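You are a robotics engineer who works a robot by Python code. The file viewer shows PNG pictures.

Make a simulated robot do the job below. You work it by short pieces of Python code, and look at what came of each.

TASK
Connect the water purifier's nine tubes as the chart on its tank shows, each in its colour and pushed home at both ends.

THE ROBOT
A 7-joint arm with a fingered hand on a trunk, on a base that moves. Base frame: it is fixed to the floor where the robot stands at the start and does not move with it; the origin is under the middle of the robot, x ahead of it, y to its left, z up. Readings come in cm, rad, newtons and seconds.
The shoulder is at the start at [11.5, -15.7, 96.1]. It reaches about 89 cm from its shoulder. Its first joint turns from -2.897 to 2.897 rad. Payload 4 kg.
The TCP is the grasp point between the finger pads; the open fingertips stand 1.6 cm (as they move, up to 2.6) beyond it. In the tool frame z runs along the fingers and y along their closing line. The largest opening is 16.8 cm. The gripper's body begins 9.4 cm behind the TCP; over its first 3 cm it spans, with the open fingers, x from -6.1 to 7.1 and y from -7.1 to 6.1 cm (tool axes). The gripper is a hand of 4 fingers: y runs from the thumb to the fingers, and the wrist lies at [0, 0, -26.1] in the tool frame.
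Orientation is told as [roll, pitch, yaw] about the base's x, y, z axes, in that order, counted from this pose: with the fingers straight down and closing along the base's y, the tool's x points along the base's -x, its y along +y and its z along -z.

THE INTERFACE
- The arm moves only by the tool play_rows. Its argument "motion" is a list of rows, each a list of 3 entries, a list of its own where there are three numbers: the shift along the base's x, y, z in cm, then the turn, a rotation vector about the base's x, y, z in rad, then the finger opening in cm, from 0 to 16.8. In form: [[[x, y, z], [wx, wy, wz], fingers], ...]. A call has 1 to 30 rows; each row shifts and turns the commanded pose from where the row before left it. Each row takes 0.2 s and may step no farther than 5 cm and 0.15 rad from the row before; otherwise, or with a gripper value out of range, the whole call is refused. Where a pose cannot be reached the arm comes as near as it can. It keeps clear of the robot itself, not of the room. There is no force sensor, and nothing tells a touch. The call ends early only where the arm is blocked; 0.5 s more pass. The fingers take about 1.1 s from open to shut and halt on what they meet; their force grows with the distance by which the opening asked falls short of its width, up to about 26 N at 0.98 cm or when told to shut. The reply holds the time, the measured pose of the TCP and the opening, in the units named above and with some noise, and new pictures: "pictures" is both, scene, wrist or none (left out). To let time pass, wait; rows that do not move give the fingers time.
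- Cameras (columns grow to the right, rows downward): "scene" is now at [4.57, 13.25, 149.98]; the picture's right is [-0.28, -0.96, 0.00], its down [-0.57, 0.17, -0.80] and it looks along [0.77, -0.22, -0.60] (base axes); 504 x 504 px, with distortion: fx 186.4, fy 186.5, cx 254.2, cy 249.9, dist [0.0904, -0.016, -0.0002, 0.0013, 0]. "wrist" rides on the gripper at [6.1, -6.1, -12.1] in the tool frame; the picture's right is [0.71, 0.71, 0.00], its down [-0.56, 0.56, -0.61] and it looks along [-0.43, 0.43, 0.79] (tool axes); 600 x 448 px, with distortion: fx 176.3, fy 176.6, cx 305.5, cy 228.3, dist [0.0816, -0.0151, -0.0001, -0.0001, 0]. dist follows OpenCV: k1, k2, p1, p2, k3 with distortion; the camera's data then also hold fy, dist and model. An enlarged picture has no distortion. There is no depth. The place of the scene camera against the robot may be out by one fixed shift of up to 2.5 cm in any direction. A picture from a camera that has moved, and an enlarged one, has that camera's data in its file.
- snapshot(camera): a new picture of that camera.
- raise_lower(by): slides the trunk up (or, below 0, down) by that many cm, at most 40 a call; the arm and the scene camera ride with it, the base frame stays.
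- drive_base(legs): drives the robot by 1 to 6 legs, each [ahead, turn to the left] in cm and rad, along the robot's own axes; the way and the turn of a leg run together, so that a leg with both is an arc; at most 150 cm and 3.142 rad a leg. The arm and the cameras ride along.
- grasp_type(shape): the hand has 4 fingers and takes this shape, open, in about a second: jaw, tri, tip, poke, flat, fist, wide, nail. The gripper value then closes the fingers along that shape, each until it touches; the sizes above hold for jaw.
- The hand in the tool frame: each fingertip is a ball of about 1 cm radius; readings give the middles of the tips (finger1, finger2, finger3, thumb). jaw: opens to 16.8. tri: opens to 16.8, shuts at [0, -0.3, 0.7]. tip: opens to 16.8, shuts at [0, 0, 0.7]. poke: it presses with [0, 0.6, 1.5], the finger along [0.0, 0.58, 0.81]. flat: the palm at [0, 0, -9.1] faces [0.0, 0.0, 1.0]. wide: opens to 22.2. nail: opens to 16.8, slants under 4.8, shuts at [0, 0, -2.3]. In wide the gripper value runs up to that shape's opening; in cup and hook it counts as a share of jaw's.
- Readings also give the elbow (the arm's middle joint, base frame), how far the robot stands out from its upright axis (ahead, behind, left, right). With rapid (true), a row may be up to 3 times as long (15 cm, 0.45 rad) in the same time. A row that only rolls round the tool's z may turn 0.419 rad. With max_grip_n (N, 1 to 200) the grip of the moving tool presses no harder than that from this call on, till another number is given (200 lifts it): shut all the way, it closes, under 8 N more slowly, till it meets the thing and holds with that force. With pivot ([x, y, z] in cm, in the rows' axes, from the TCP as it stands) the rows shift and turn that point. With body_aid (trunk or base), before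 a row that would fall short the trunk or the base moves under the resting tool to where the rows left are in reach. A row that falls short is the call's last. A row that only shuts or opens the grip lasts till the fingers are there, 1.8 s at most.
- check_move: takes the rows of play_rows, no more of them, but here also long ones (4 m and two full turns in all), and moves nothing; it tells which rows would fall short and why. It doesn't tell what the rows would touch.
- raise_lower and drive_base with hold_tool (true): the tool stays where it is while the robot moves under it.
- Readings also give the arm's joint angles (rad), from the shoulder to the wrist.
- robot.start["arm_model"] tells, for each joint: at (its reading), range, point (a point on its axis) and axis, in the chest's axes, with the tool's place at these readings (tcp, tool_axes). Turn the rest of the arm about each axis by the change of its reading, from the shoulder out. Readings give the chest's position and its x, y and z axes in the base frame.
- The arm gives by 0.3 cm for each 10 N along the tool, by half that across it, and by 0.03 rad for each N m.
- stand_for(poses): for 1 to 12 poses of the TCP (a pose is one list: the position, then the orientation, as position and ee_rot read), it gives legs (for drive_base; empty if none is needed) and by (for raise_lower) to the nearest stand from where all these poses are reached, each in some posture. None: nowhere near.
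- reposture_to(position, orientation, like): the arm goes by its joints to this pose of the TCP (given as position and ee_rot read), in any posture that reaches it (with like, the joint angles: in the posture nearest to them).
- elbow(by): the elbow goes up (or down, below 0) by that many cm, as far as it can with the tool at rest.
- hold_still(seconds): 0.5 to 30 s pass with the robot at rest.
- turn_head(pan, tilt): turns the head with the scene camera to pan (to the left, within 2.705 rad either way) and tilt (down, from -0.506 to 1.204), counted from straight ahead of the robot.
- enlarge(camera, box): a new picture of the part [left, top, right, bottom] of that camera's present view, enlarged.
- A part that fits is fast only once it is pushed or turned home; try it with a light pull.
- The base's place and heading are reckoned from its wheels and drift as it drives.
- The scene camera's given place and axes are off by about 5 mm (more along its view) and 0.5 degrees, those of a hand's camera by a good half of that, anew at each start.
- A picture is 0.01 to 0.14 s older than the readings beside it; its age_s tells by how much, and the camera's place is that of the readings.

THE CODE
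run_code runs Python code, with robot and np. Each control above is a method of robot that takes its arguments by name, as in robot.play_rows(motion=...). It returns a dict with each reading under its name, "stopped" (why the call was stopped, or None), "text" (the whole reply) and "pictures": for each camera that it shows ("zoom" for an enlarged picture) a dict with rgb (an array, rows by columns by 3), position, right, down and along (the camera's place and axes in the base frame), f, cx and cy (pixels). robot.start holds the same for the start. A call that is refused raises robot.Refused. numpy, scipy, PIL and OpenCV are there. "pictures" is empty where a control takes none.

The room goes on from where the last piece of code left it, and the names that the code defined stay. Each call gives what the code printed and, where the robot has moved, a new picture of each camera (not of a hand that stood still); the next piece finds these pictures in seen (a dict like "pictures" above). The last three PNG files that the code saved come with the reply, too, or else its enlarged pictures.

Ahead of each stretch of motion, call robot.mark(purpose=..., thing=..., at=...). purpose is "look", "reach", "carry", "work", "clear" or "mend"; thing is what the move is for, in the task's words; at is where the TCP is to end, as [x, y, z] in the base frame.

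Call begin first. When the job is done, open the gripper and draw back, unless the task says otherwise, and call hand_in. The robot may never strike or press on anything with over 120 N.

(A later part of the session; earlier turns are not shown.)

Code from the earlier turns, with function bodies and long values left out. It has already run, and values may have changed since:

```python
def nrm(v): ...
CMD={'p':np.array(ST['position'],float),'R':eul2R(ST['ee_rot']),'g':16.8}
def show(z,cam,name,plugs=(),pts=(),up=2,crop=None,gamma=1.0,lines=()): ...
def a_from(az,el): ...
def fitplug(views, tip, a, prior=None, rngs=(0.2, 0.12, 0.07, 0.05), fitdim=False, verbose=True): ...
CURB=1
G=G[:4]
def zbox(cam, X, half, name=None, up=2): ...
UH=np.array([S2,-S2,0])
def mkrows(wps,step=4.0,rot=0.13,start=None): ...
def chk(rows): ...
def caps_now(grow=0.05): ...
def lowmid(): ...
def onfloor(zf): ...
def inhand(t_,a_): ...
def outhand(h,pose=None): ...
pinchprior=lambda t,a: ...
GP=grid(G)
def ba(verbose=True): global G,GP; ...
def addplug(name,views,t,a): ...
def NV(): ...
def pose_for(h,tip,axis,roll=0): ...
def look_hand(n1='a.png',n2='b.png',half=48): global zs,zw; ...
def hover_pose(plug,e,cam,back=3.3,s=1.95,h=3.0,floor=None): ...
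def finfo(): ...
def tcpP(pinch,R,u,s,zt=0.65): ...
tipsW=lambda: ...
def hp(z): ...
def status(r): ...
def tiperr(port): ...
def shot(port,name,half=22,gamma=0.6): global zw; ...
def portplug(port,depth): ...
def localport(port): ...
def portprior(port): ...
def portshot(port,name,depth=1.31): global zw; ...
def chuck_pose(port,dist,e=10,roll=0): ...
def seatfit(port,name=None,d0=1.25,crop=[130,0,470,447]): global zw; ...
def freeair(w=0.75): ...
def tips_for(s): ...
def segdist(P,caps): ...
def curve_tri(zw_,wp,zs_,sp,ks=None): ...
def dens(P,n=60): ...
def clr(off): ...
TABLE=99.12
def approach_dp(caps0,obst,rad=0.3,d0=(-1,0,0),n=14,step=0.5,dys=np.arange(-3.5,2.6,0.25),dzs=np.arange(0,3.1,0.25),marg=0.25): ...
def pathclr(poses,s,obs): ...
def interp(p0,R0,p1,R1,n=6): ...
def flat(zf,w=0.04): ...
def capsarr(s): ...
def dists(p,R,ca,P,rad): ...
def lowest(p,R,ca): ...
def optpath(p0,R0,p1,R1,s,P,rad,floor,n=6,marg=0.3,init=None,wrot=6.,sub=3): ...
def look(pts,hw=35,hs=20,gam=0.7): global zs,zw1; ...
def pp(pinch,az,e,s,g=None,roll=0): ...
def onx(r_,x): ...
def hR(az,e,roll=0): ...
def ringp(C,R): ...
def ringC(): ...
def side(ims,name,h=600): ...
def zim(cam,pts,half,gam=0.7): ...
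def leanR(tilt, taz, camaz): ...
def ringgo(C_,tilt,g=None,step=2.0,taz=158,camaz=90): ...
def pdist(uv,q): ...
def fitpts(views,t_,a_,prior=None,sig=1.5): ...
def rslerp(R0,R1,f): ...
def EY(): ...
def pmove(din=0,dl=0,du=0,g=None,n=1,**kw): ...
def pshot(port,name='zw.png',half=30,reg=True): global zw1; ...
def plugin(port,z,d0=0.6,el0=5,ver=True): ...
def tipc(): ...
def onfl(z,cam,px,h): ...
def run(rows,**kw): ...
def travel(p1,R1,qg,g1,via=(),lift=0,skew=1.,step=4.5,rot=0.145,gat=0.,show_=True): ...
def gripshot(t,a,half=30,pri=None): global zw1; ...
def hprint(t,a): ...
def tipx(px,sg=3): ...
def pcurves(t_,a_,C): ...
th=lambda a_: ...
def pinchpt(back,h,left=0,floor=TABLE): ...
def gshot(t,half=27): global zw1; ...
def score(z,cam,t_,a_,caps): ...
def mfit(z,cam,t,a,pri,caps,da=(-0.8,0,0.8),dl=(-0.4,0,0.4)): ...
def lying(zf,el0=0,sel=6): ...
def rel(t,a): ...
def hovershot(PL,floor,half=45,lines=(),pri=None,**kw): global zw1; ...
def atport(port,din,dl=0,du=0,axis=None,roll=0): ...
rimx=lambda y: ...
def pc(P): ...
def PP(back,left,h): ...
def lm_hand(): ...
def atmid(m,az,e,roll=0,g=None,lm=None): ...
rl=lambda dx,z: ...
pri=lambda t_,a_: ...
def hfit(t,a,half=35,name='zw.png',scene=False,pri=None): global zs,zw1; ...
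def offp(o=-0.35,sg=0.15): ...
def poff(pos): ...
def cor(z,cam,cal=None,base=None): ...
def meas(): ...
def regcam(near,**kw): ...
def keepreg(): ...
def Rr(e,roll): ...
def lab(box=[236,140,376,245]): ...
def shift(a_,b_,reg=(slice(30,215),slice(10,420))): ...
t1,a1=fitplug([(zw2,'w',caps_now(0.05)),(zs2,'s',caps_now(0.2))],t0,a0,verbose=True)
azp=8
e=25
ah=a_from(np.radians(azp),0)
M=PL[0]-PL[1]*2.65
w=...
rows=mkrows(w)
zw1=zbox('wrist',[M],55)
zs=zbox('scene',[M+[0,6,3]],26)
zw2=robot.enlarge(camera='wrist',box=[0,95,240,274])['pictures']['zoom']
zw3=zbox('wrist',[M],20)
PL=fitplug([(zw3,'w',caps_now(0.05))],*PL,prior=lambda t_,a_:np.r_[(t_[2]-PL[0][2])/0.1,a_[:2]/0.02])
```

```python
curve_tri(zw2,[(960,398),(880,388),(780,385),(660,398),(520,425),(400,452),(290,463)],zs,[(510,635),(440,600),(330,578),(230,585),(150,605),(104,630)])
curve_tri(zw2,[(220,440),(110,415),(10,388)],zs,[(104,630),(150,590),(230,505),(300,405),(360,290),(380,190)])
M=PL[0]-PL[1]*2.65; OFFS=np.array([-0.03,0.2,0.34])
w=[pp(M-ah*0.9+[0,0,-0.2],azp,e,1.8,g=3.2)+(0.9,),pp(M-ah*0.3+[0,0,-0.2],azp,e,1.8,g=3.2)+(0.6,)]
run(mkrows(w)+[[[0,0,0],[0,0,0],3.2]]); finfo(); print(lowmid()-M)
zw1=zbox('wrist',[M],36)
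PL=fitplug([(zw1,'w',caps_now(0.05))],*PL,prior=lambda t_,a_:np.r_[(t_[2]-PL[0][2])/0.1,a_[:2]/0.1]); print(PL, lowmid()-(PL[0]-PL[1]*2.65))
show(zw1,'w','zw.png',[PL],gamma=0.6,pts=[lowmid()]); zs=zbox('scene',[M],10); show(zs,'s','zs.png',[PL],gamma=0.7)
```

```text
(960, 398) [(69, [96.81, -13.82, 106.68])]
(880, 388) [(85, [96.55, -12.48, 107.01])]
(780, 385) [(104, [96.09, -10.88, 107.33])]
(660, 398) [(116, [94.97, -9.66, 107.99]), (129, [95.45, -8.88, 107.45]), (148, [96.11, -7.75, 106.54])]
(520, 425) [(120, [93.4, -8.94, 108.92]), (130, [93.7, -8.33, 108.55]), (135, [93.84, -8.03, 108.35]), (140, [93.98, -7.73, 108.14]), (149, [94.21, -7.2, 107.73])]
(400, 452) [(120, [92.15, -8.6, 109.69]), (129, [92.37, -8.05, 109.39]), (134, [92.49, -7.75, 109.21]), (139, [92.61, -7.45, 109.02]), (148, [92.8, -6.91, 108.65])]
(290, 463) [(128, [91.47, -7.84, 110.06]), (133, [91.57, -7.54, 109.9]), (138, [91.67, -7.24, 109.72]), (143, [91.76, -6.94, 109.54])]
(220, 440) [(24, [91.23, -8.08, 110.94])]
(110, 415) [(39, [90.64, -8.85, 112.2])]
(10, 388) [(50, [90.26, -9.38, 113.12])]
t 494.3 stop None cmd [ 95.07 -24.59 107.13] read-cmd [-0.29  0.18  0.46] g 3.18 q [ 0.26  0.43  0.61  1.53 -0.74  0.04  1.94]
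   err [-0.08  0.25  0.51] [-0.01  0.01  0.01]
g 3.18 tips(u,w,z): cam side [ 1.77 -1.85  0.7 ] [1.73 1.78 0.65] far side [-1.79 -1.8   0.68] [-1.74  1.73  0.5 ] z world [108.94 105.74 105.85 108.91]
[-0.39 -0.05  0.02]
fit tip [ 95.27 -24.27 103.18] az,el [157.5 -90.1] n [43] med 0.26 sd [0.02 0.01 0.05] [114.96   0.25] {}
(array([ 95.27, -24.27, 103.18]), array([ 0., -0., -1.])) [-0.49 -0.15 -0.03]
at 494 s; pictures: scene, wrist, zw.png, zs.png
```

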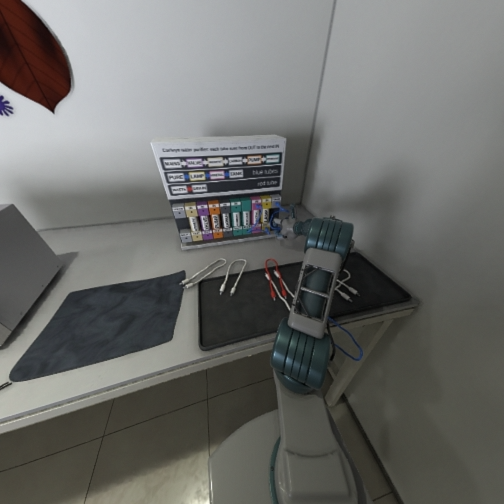

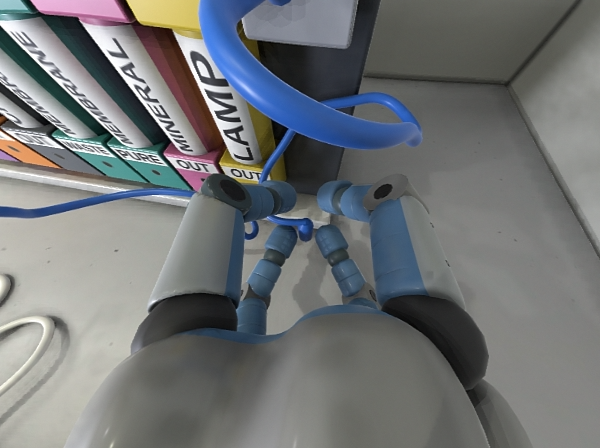

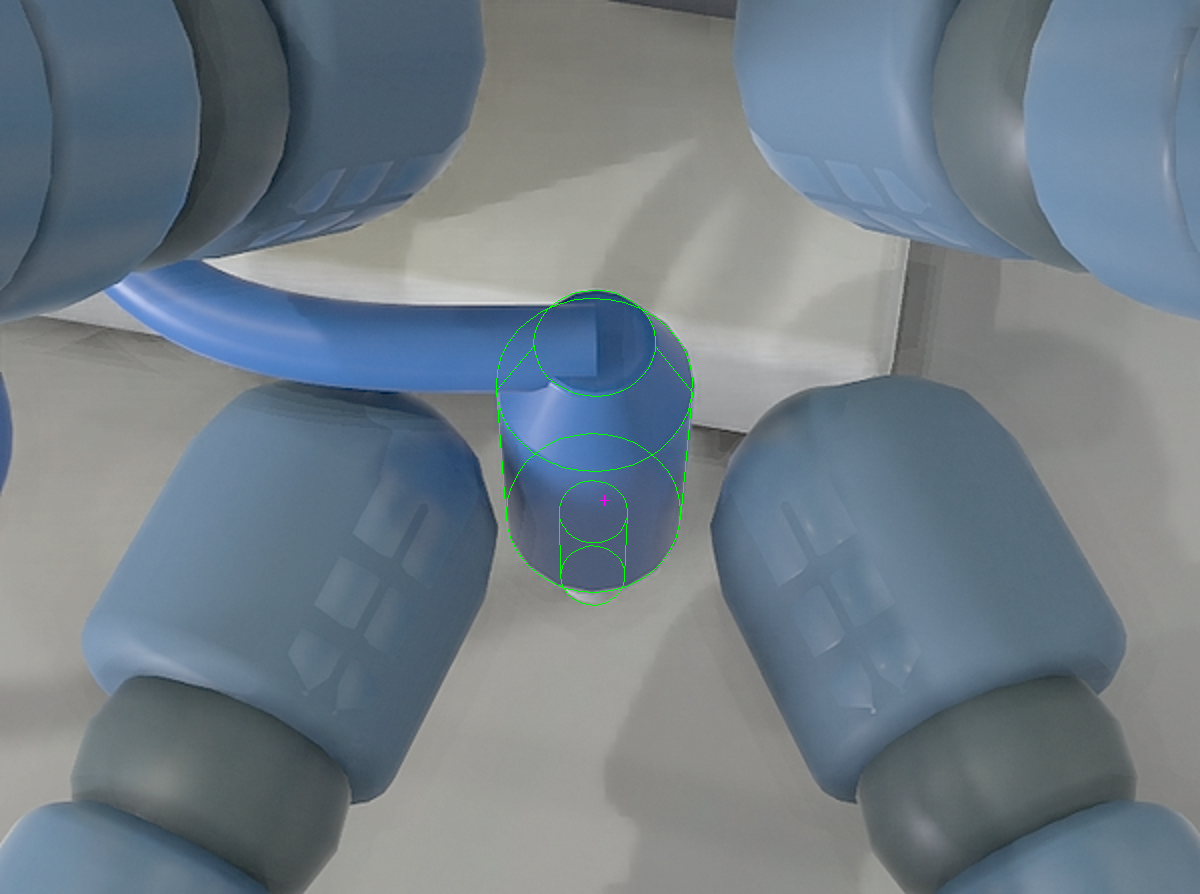

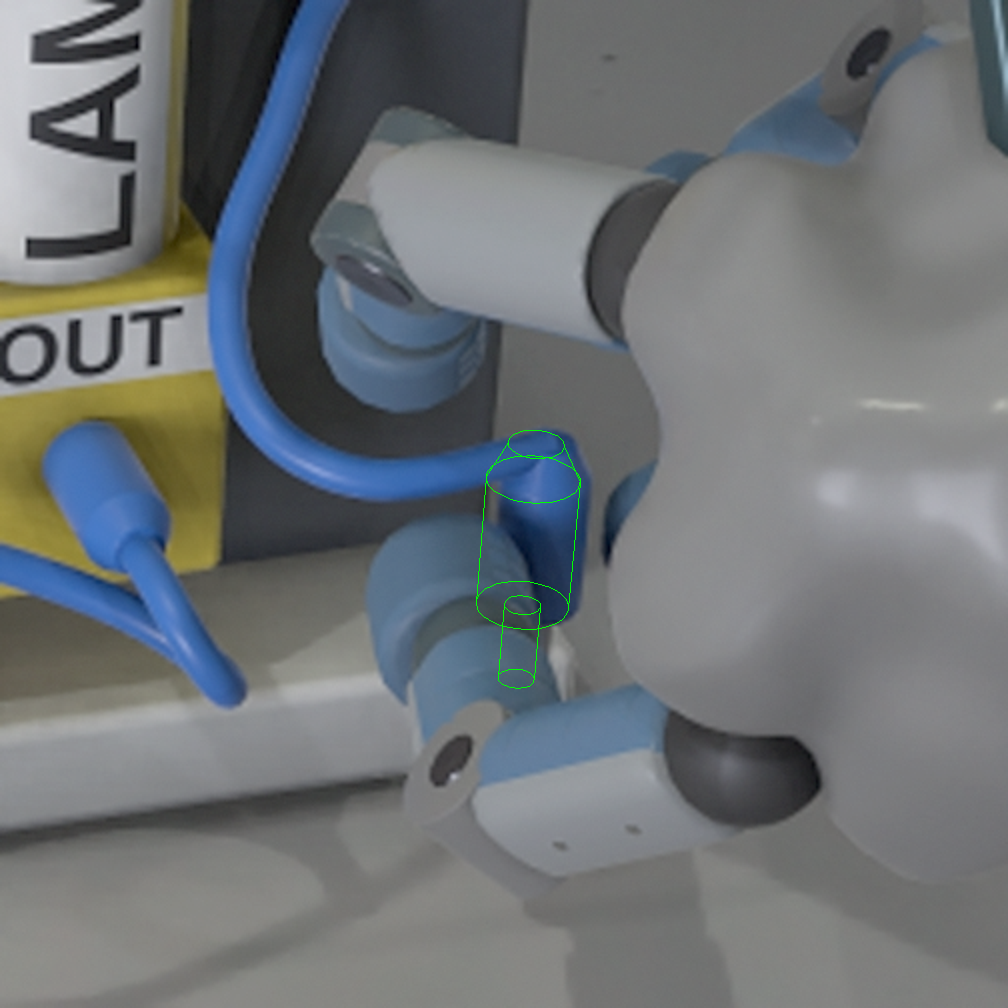

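```python
l=np.cross([0,0,1],ah); d=ah*0.42+l*0.08+[0,0,-0.08]
run([[d.tolist(),[0,0,0],3.2],[[0,0,0],[0,0,0],3.2],[[0,0,0],[0,0,0],3.2]],quiet=True)
run([[[0,0,0],[0,0,0],1.5],[[0,0,0],[0,0,0],1.5]],max_grip_n=6); finfo()
zw1=zbox('wrist',[M],36); show(zw1,'w','zw.png',gamma=0.6,pts=[lowmid()]); zs=zbox('scene',[M],10); show(zs,'s','zs.png',gamma=0.7)
```

```text
t 500.3 stop None cmd [ 95.47 -24.46 107.05] read-cmd [-0.09  0.13  0.42] g 2.31 q [ 0.26  0.43  0.62  1.51 -0.73  0.04  1.95]
   err [-0.05  0.3   0.35] [-0.    0.01  0.01]
g 2.31 tips(u,w,z): cam side [ 0.86 -0.9   0.3 ] [1.07 1.09 0.43] far side [-1.3  -1.37  0.61] [-1.44  1.51  0.57] z world [108.05 105.97 105.86 108.19]
at 501 s; pictures: scene, wrist, zw.png, zs.png
```

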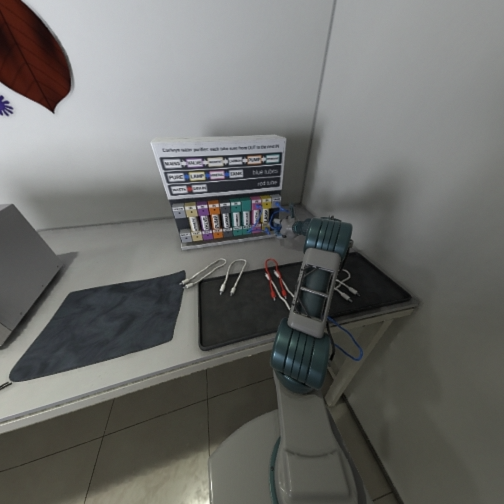

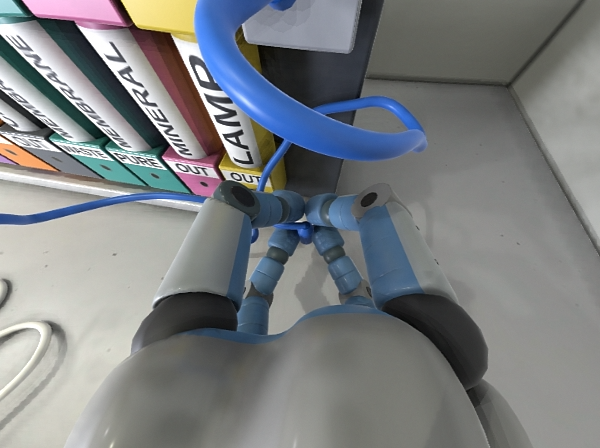

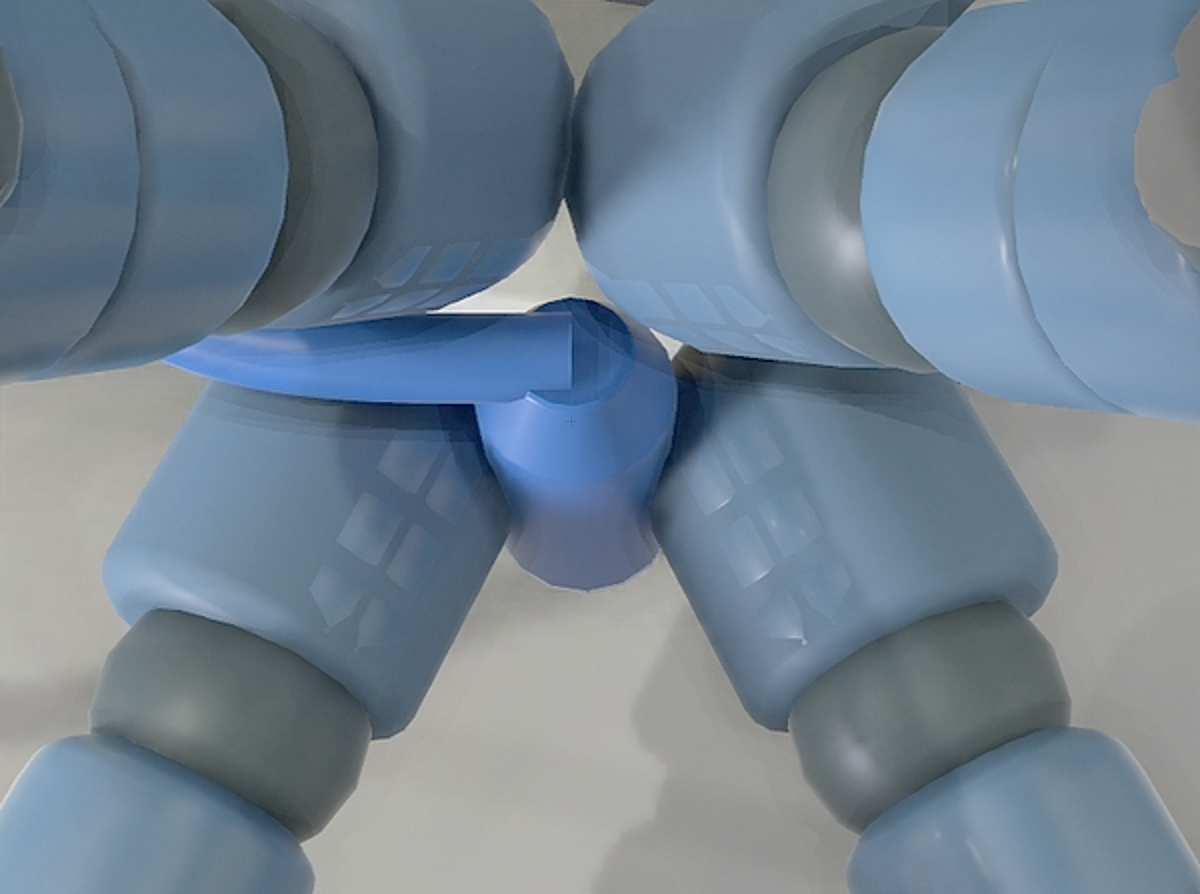

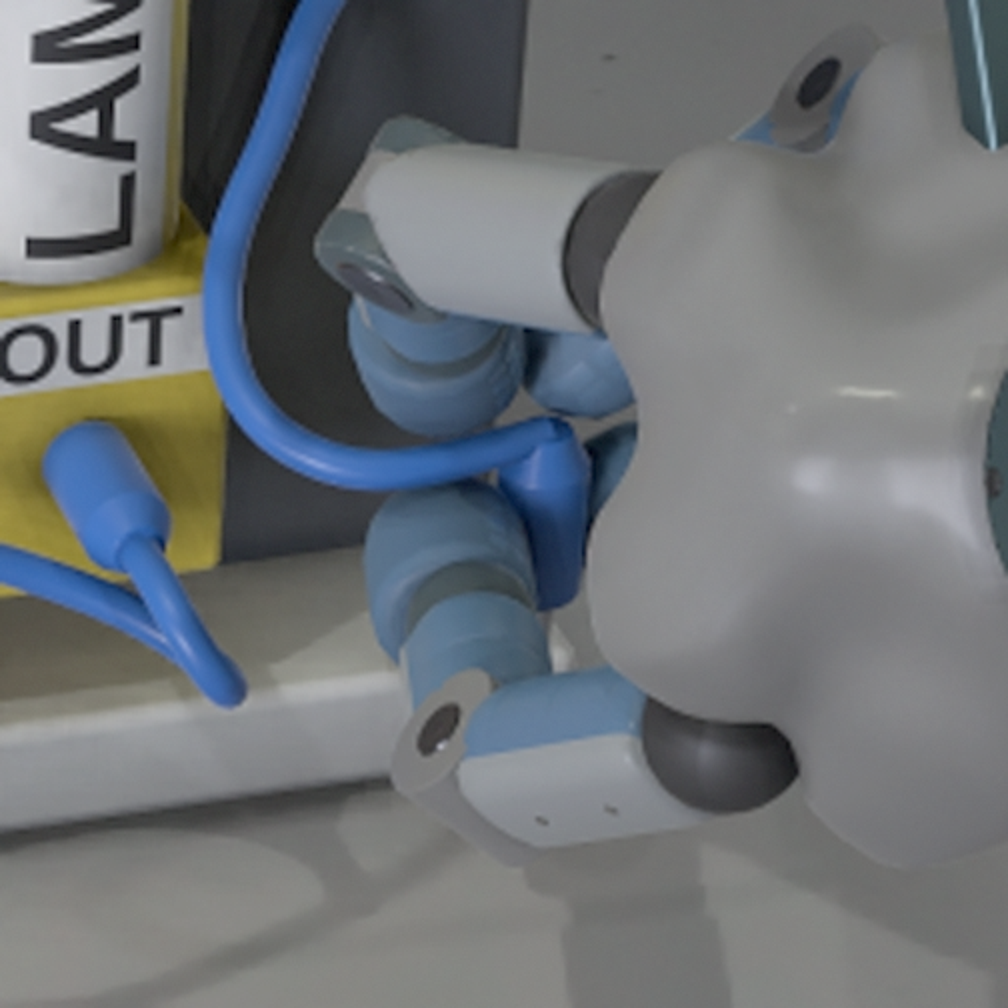

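```python
t0=PL[0]+[0.1,0,0.1]
pts=[('cone',(500,372)),('cone',(660,352)),('rear',(575,482)),('rear',(530,470)),('rear',(620,472))]
PL2=fitplug([(zw1,'w',caps_now(0.0)),(zs,'s',caps_now(0.1))],t0,PL[1],prior=lambda t_,a_:np.r_[(t_[2]-t0[2])/0.15,a_[:2]/0.15]); print(PL2)
m=lowmid(); d=m-PL2[0]; print('back',-d@PL2[1],'fore',(d-PL2[1]*(d@PL2[1]))@ah,'lat',d@l)
side([show(zw1,'w','a.png',[PL2],gamma=0.6,crop=[180,100,400,340]),show(zs,'s','a.png',[PL2],gamma=0.6,crop=[180,170,360,370])],'a.png')
```

```text
fit tip [ 95.2  -24.26 103.7 ] az,el [-16.1 -86.5] n [20, 26] med 0.9 sd [0.02 0.01 0.03] [4.76 0.33] {}
(array([ 95.2 , -24.26, 103.7 ]), array([ 0.06, -0.02, -1.  ]))
back 2.205927814682577 fore 0.3088117019843035 lat 0.13332694692462088
at 504 s; pictures: a.png
```

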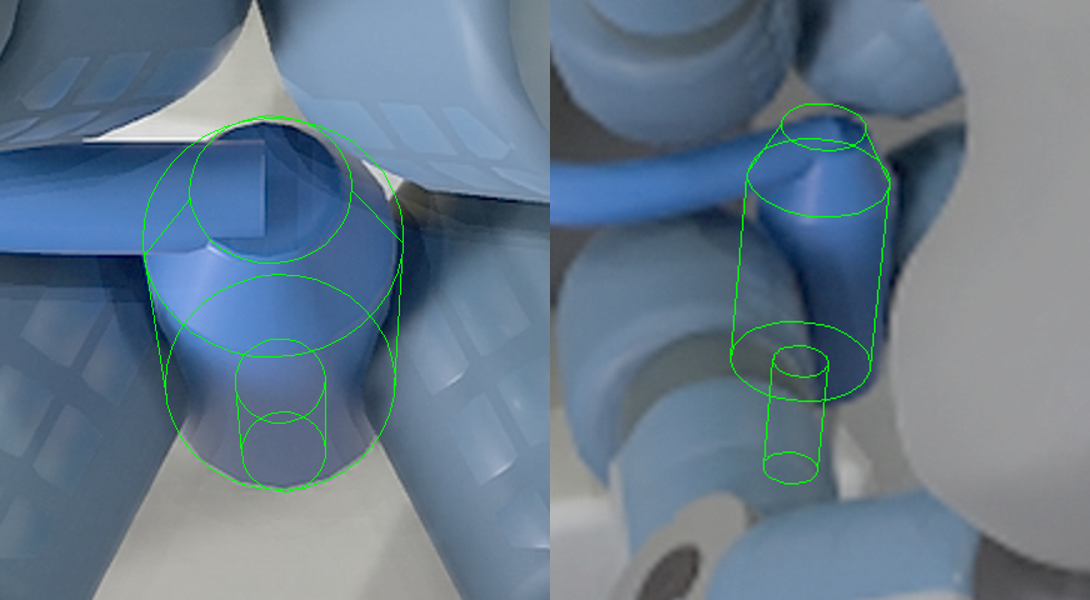

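```python
LM=lm_hand(); m0=lowmid(); OFFS=np.array([-0.05,0.25,0.4]); L=2.55
HAND=inhand(m0+np.array([0.03,0,-L]),nrm(np.array([0.03,0,-1.])))
m1=np.array([90.3,-26.0,TABLE+L+0.45])
w=[atmid(m0+[-2.5,-0.7,-0.8],azp-1,e-3)+(1.5,),atmid(m1+[0,0,0.9],5,18)+(1.5,),atmid(m1,5,17)+(0.9,)]
rows=mkrows(w); chk(rows); robot.mark(purpose='work',thing='blue tube',at=atmid(m1+[-2,0,-1.9],5,36)[0].tolist())
run(rows); finfo(); tH,aH=outhand(HAND); print(tH,aH,lowmid())
zw1=zbox('wrist',[lowmid()],36); zs=zbox('scene',[lowmid()],12)
side([show(zw1,'w','a.png',[(tH,aH)],gamma=0.6),show(zs,'s','a.png',[(tH,aH)],gamma=0.6)],'a.png',h=700)
```

```text
7 rows: every row is in reach
t 508.6 stop None cmd [ 90.19 -26.33 103.2 ] read-cmd [-0.2   0.15  0.49] g 2.05 q [ 0.29  0.54  0.64  1.84 -0.92 -0.27  1.64]
   err [-0.14  0.14  0.4 ] [-0.01  0.01  0.01]
g 2.05 tips(u,w,z): cam side [ 0.81 -0.83  0.27] [1.01 1.04 0.41] far side [-1.3  -1.37  0.61] [-1.4   1.37  0.61] z world [104.3  102.19 102.08 104.44]
[ 90.58 -26.09  99.6 ] [ 0.17  0.01 -0.99] [ 90.23 -26.18 102.13]
at 509 s; pictures: scene, wrist, a.png
```

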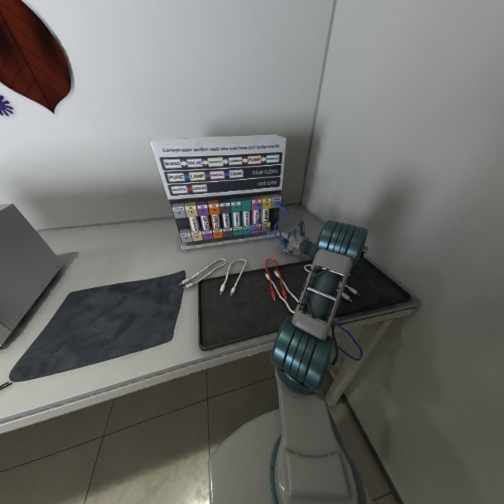

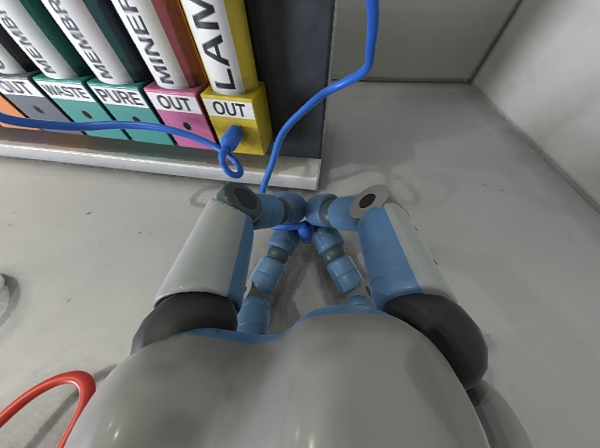

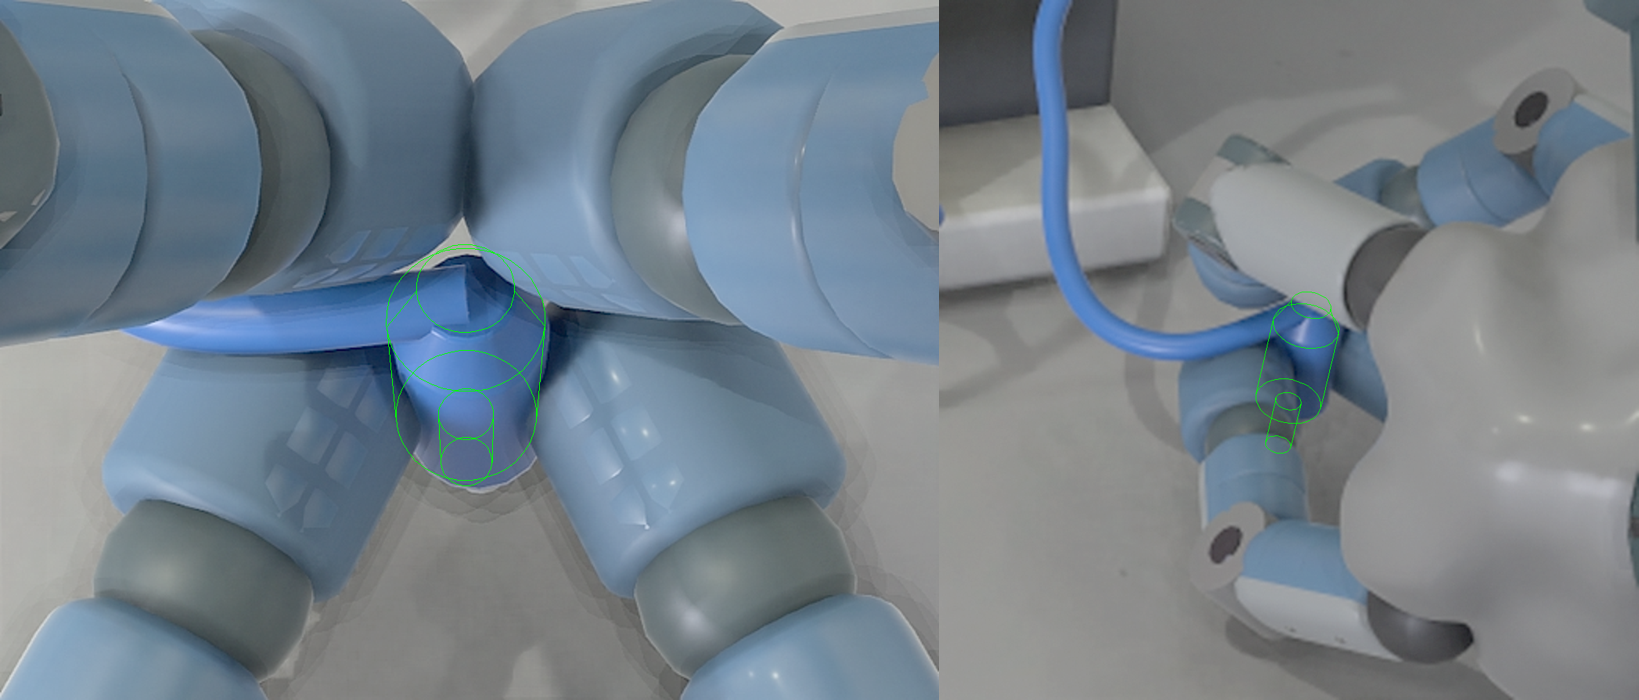

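```python
OFFS=np.array([-0.12,0.15,0.4]); LM=lm_hand(); P=np.array([tH[0],tH[1],TABLE]); ah=a_from(np.radians(5),0)
def arc(phi,Le): f=np.radians(phi); return P-ah*Le*np.sin(f)+[0,0,Le*np.cos(f)+0.19*np.sin(f)]
w=[atmid(arc(10,2.5),5,17.5)+(0.4,),atmid(arc(18,2.38),5,19),atmid(arc(27,2.38),5,21),atmid(arc(36,2.38),5,23.5),atmid(arc(46,2.4),5,26.5)]
run(mkrows(w)); finfo(); print(lowmid()-P)
zw1=zbox('wrist',[lowmid()],36); zs=zbox('scene',[lowmid()],12); pl_=(P+[0,0,0.14],nrm(P+[0,0,0.14]-lowmid()))
side([show(zw1,'w','a.png',[pl_],gamma=0.6),show(zs,'s','a.png',[pl_],gamma=0.6)],'a.png',h=700)
```

```text
t 510.3 stop None cmd [ 89.04 -26.39 102.  ] read-cmd [-0.09  0.27  0.58] g 1.62 q [ 0.28  0.53  0.56  1.83 -0.79 -0.09  1.75]
   err [-0.19  0.2   0.49] [-0.    0.    0.01]
g 1.62 tips(u,w,z): cam side [ 1.04 -1.05  0.49] [1.07 1.05 0.59] far side [-1.24 -1.2   0.57] [-1.22  1.25  0.67] z world [103.2  101.13 101.1  103.18]
[-1.73 -0.08  1.99]
at 511 s; pictures: scene, wrist, a.png
```

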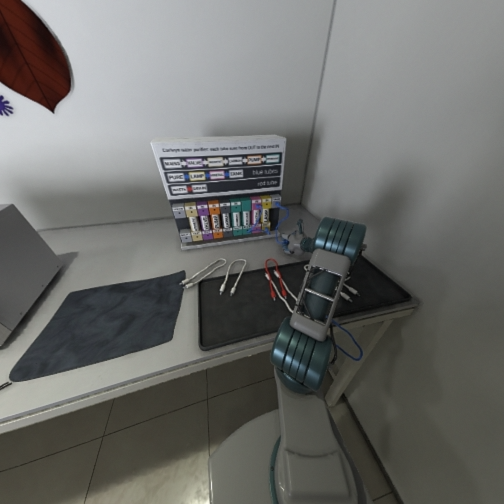

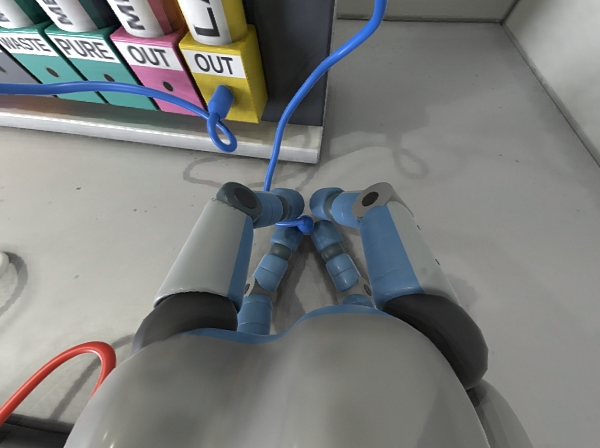

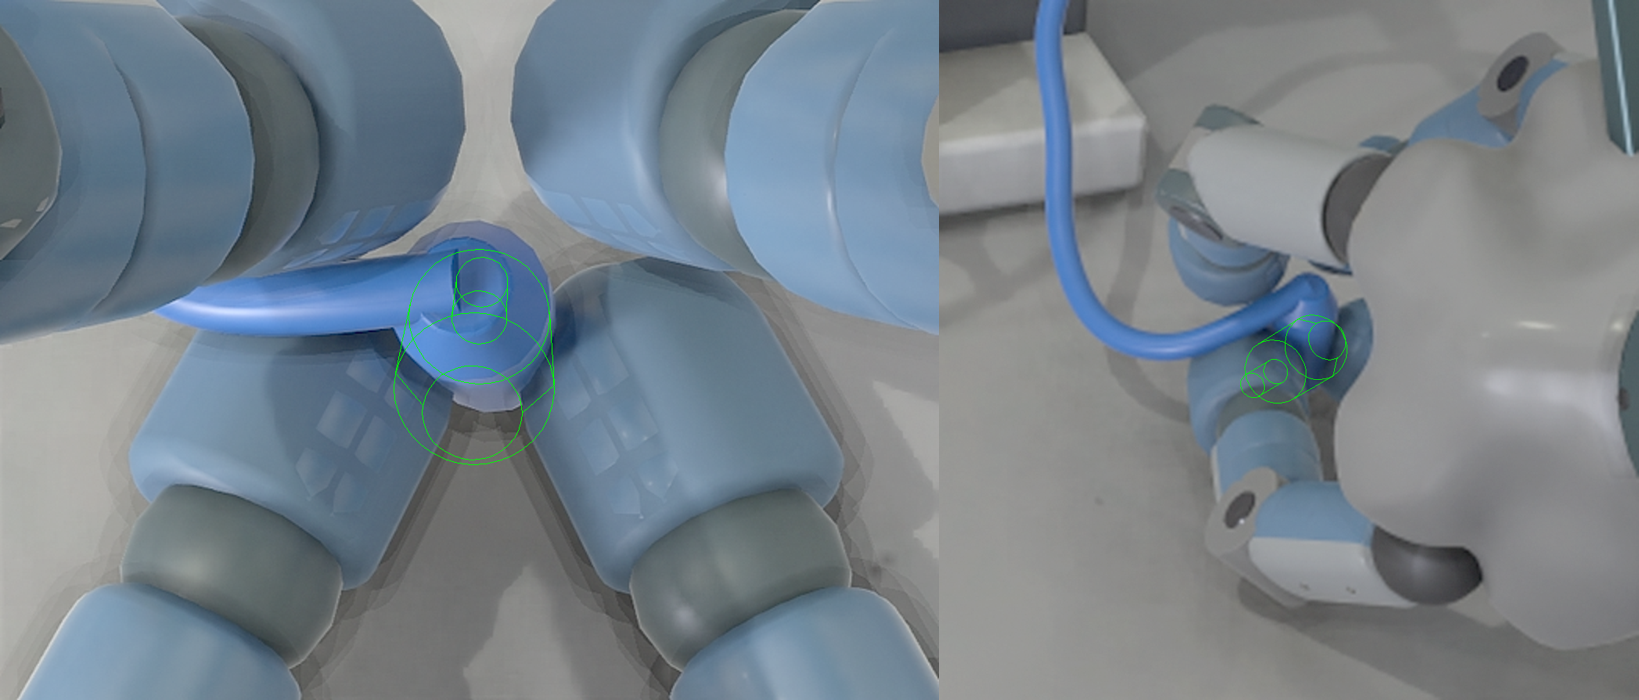

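```python
run([[[0,0,-0.25],[0,0,0],1.5],[[0,0,0],[0,0,0],1.5]],quiet=True); finfo()
run([[[0,0,0],[0,0,0],0.8],[[0,0,0],[0,0,0],0.8]],max_grip_n=7); finfo(); print(lowmid()-P)
zw1=zbox('wrist',[lowmid()],36); zs=zbox('scene',[lowmid()],12)
side([show(zw1,'w','a.png',gamma=0.6),show(zs,'s','a.png',gamma=0.6)],'a.png',h=700)
```

```text
g 1.56 tips(u,w,z): cam side [ 1.17 -1.2   0.74] [1.17 1.13 0.55] far side [-1.16 -1.22  0.69] [-1.18  1.18  0.66] z world [102.98 100.92 100.91 103.06]
t 512.3 stop None cmd [ 89.04 -26.39 101.75] read-cmd [-0.16  0.05  0.44] g 1.46 q [ 0.28  0.53  0.56  1.83 -0.78 -0.1   1.74]
   err [-0.21  0.04  0.46] [-0.  0.  0.]
g 1.46 tips(u,w,z): cam side [ 0.91 -0.82  0.55] [0.93 1.   0.48] far side [-0.98 -0.91  0.62] [-1.04  1.08  0.62] z world [102.78 101.06 101.01 102.83]
[-1.66 -0.16  1.92]
at 512 s; pictures: scene, wrist, a.png
```

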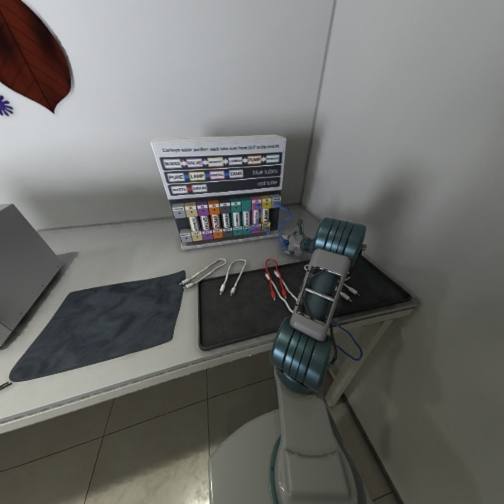

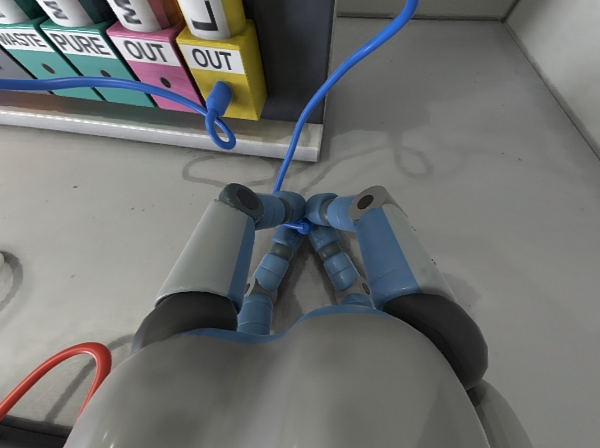

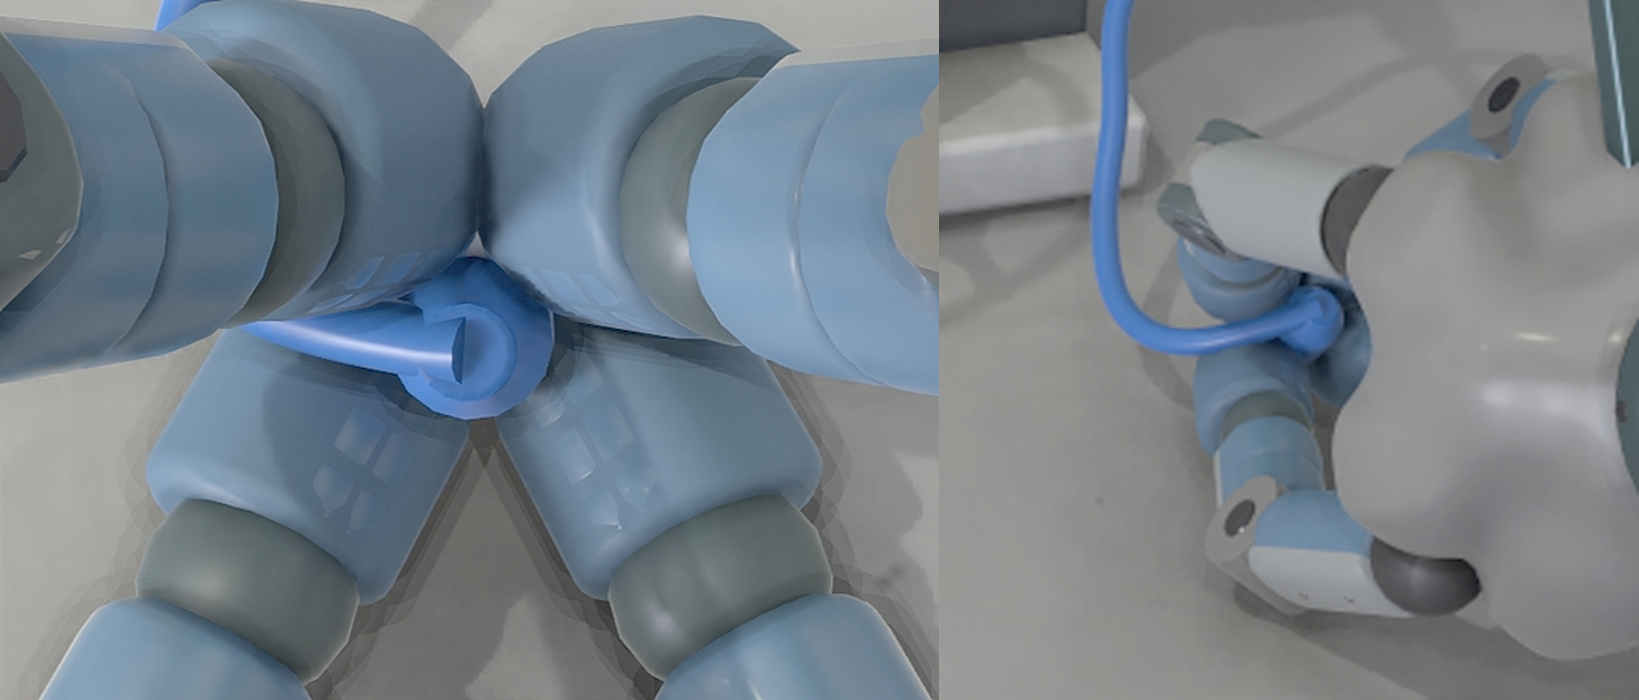

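```python
LM=lm_hand(); m0=lowmid(); OFFS=np.array([-0.18,0.1,0.45]); w=[]
for f in (0.25,0.5,0.75,1.0):
    m=m0-ah*2.4*f; m[2]=m0[2]*(1-f)+(TABLE+1.0)*f; w.append(atmid(m,5,26.5+10.5*f))
run(mkrows(w,step=0.5)); finfo(); print(lowmid()-P)
zw1=zbox('wrist',[lowmid()],30); zs=zbox('scene',[lowmid()],12)
side([show(zw1,'w','a.png',gamma=0.6),show(zs,'s','a.png',gamma=0.6)],'a.png',h=700)
```

```text
t 514.5 stop None cmd [ 86.83 -26.64 100.85] read-cmd [0.05 0.29 0.52] g 1.4 q [ 0.27  0.52  0.49  1.8  -0.67  0.12  1.81]
   err [0.06 0.24 0.48] [ 0.   -0.    0.01]
g 1.4 tips(u,w,z): cam side [ 0.91 -0.82  0.55] [0.93 1.   0.48] far side [-0.91 -0.89  0.52] [-1.04  1.08  0.62] z world [101.73 100.3  100.13 101.79]
[-3.82 -0.22  1.09]
at 515 s; pictures: scene, wrist, a.png
```

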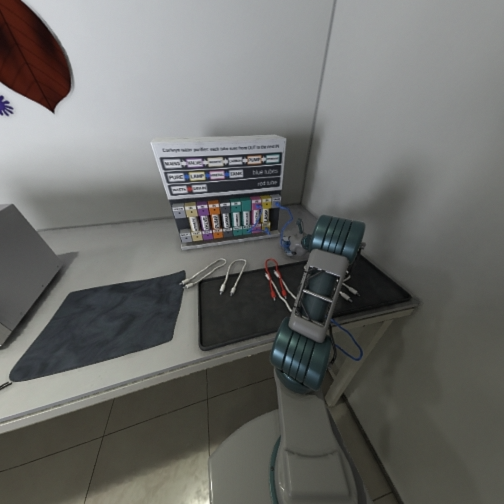

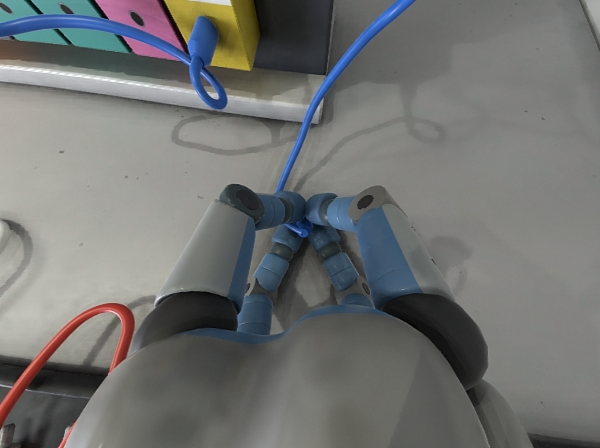

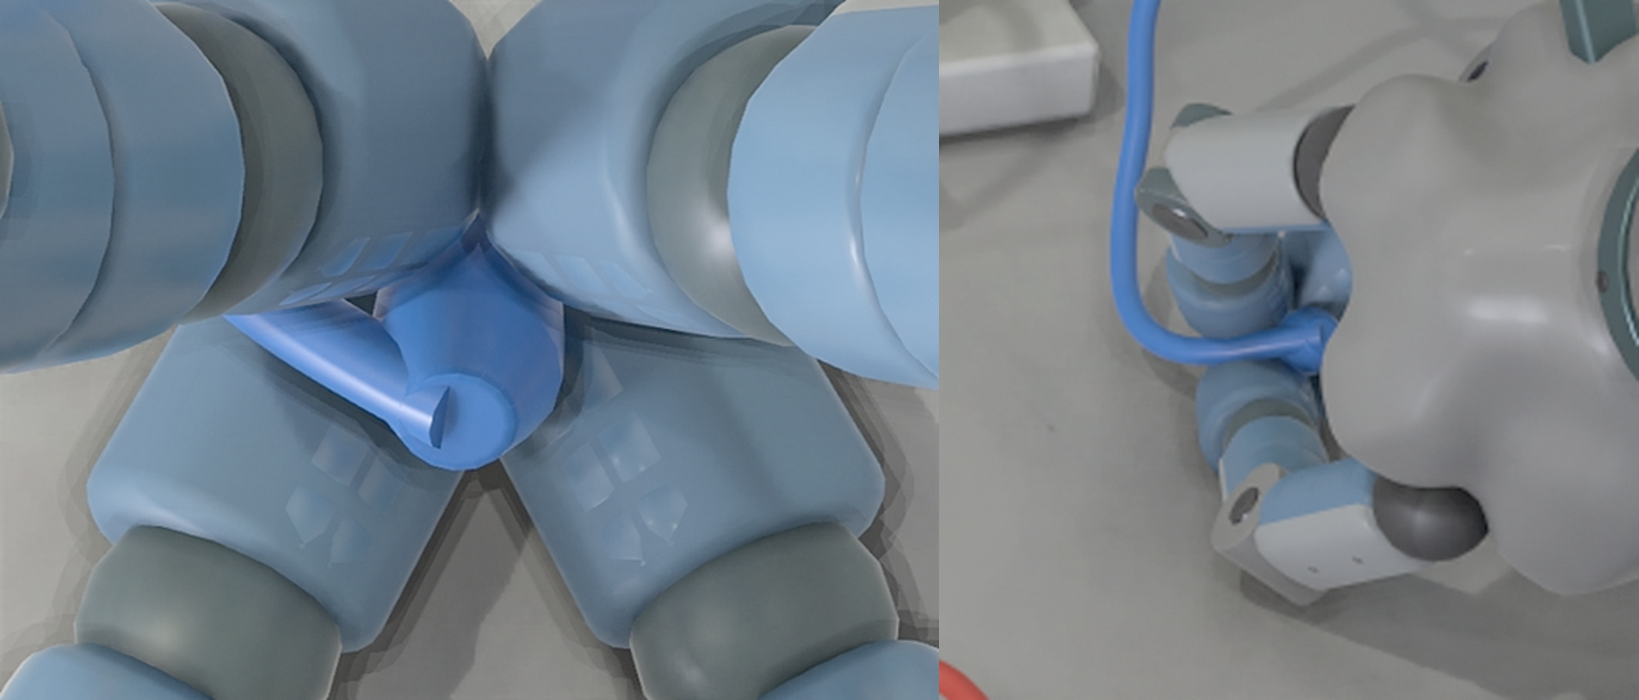

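```python
zw1=zbox('wrist',[tipc()-CMD['R'][:,2]*0.8],17); show(zw1,'w','zw.png',gamma=0.6,pts=[tipc()])
```

```text
at 515 s; pictures: zw.png
```

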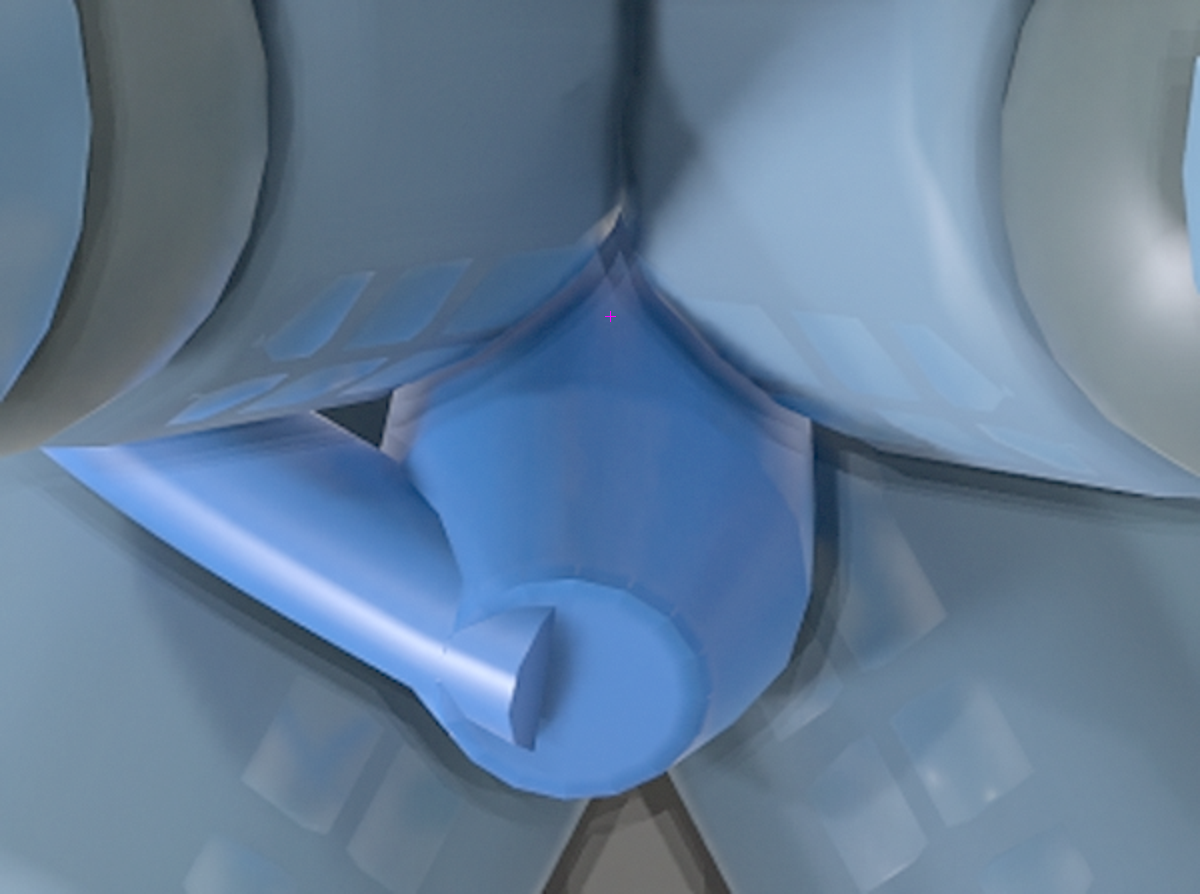

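```python
p_,R_=meas(); c=tipc(); t0=c+R_[:,2]*2.3; a0=R_[:,2].copy()
pts=[('end',(570,578)),('end',(640,595)),('end',(690,640)),('endf',(575,797)),('endf',(510,783)),('endf',(650,778)),('rear',(590,385)),('rear',(510,398)),('rear',(690,405)),('side',(812,450)),('side',(813,540)),('side',(390,405)),('side',(384,440)),('cone',(790,665)),('cone',(720,738))]
def ringp(sg=0.08):
    c=tipc(); return lambda t_,a_:np.cross(c-t_,a_)/sg
PL=fitpts([(zw1,'w',pts)],t0,a0,prior=ringp(),sig=2.5); HAND=hprint(*PL); print('ring back',(PL[0]-c)@PL[1],'tip height',PL[0][2]-TABLE)
show(zw1,'w','zw.png',[PL],gamma=0.6,pts=[c])
```

```text
fit [ 89.13 -26.22  99.37] [  1.6 -36.7] res [-1.6 -0.3  2.5  0.2 -0.6  2.5 -0.5  1.2 -1.3  2.9  1.3 -1.1 -1.  -2.4 -2.9 -0.1  2.6 -0. ] sd [0.03 0.02 0.06] [0.46 0.67]
back 2.40 left -0.03 up -0.74 tip uwz [-0.23 -0.03  2.97] theta 0.1 lat -3.0
ring back 2.430669635303538 tip height 0.24915386561657726
at 515 s; pictures: zw.png
```

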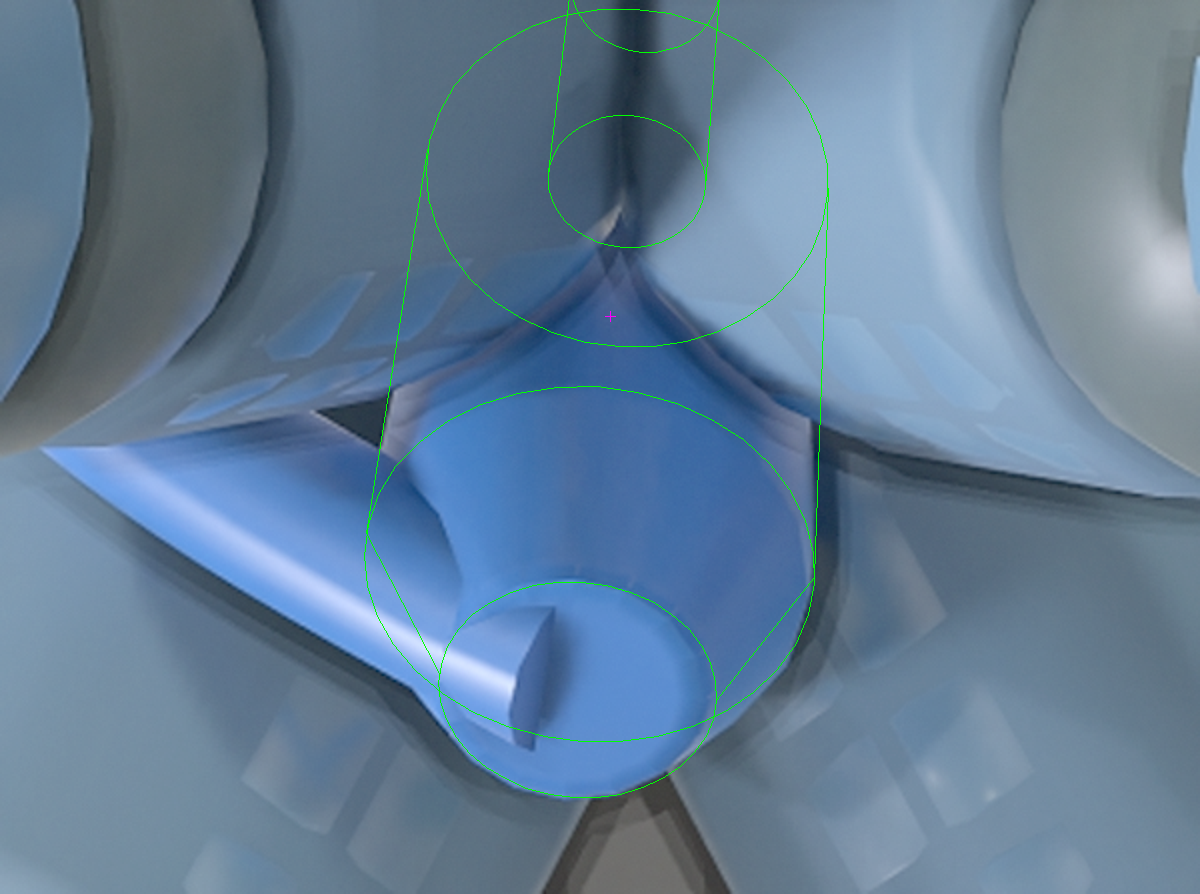

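```python
OFFS=np.array([0.03,0.2,0.47]); LM=lm_hand(); m0=lowmid()
w=[atmid(m0+[-0.25,0,-0.03],5,43),atmid(m0+[-0.25,0,1.0],5,42)]
run(mkrows(w,rot=0.06),quiet=True); run([[[0,0,0],[0,0,0],0.4]],max_grip_n=14,quiet=True)
ax=a_from(G[3],np.radians(-4))
hg=(np.array([0,0,2.97])+UH*0.05,nrm(np.array([0,0,1.])+UH*0.09)); HAND=hg
p1,R1,_=atport('B7',-6.5,-1.5,3.0,ax)
rows=mkrows([(CMD['p']*0.55+p1*0.45+[-1.5,-1,0.5],rslerp(CMD['R'],R1,0.45),None,2.5),(p1,R1,None,2.5)],rot=0.1); chk(rows)
robot.mark(purpose='carry',thing='blue tube',at=atport('B7',0.4,0,0,ax)[0].tolist()); run(rows); finfo()
zw1=zbox('wrist',[tipc()-CMD['R'][:,2]*0.8],17); show(zw1,'w','zw.png',gamma=0.6,pts=[tipc()]); zs=zbox('scene',[GP['B7']+[-4,0,5]],30); show(zs,'s','zs.png',gamma=0.7)
```

```text
7 rows: every row is in reach
t 518.1 stop None cmd [ 89.47 -14.68 109.11] read-cmd [-0.09  0.27  0.47] g 1.2 q [ 0.03  0.59  0.34  2.22 -0.76 -0.65  1.73]
   err [-0.    0.32  0.3 ] [-0.    0.    0.01]
g 1.2 tips(u,w,z): cam side [ 0.82 -0.81  0.48] [0.92 0.86 0.49] far side [-0.84 -0.84  0.5 ] [-0.98  0.99  0.56] z world [110.14 108.49 108.35 110.23]
at 518 s; pictures: scene, wrist, zw.png, zs.png
```

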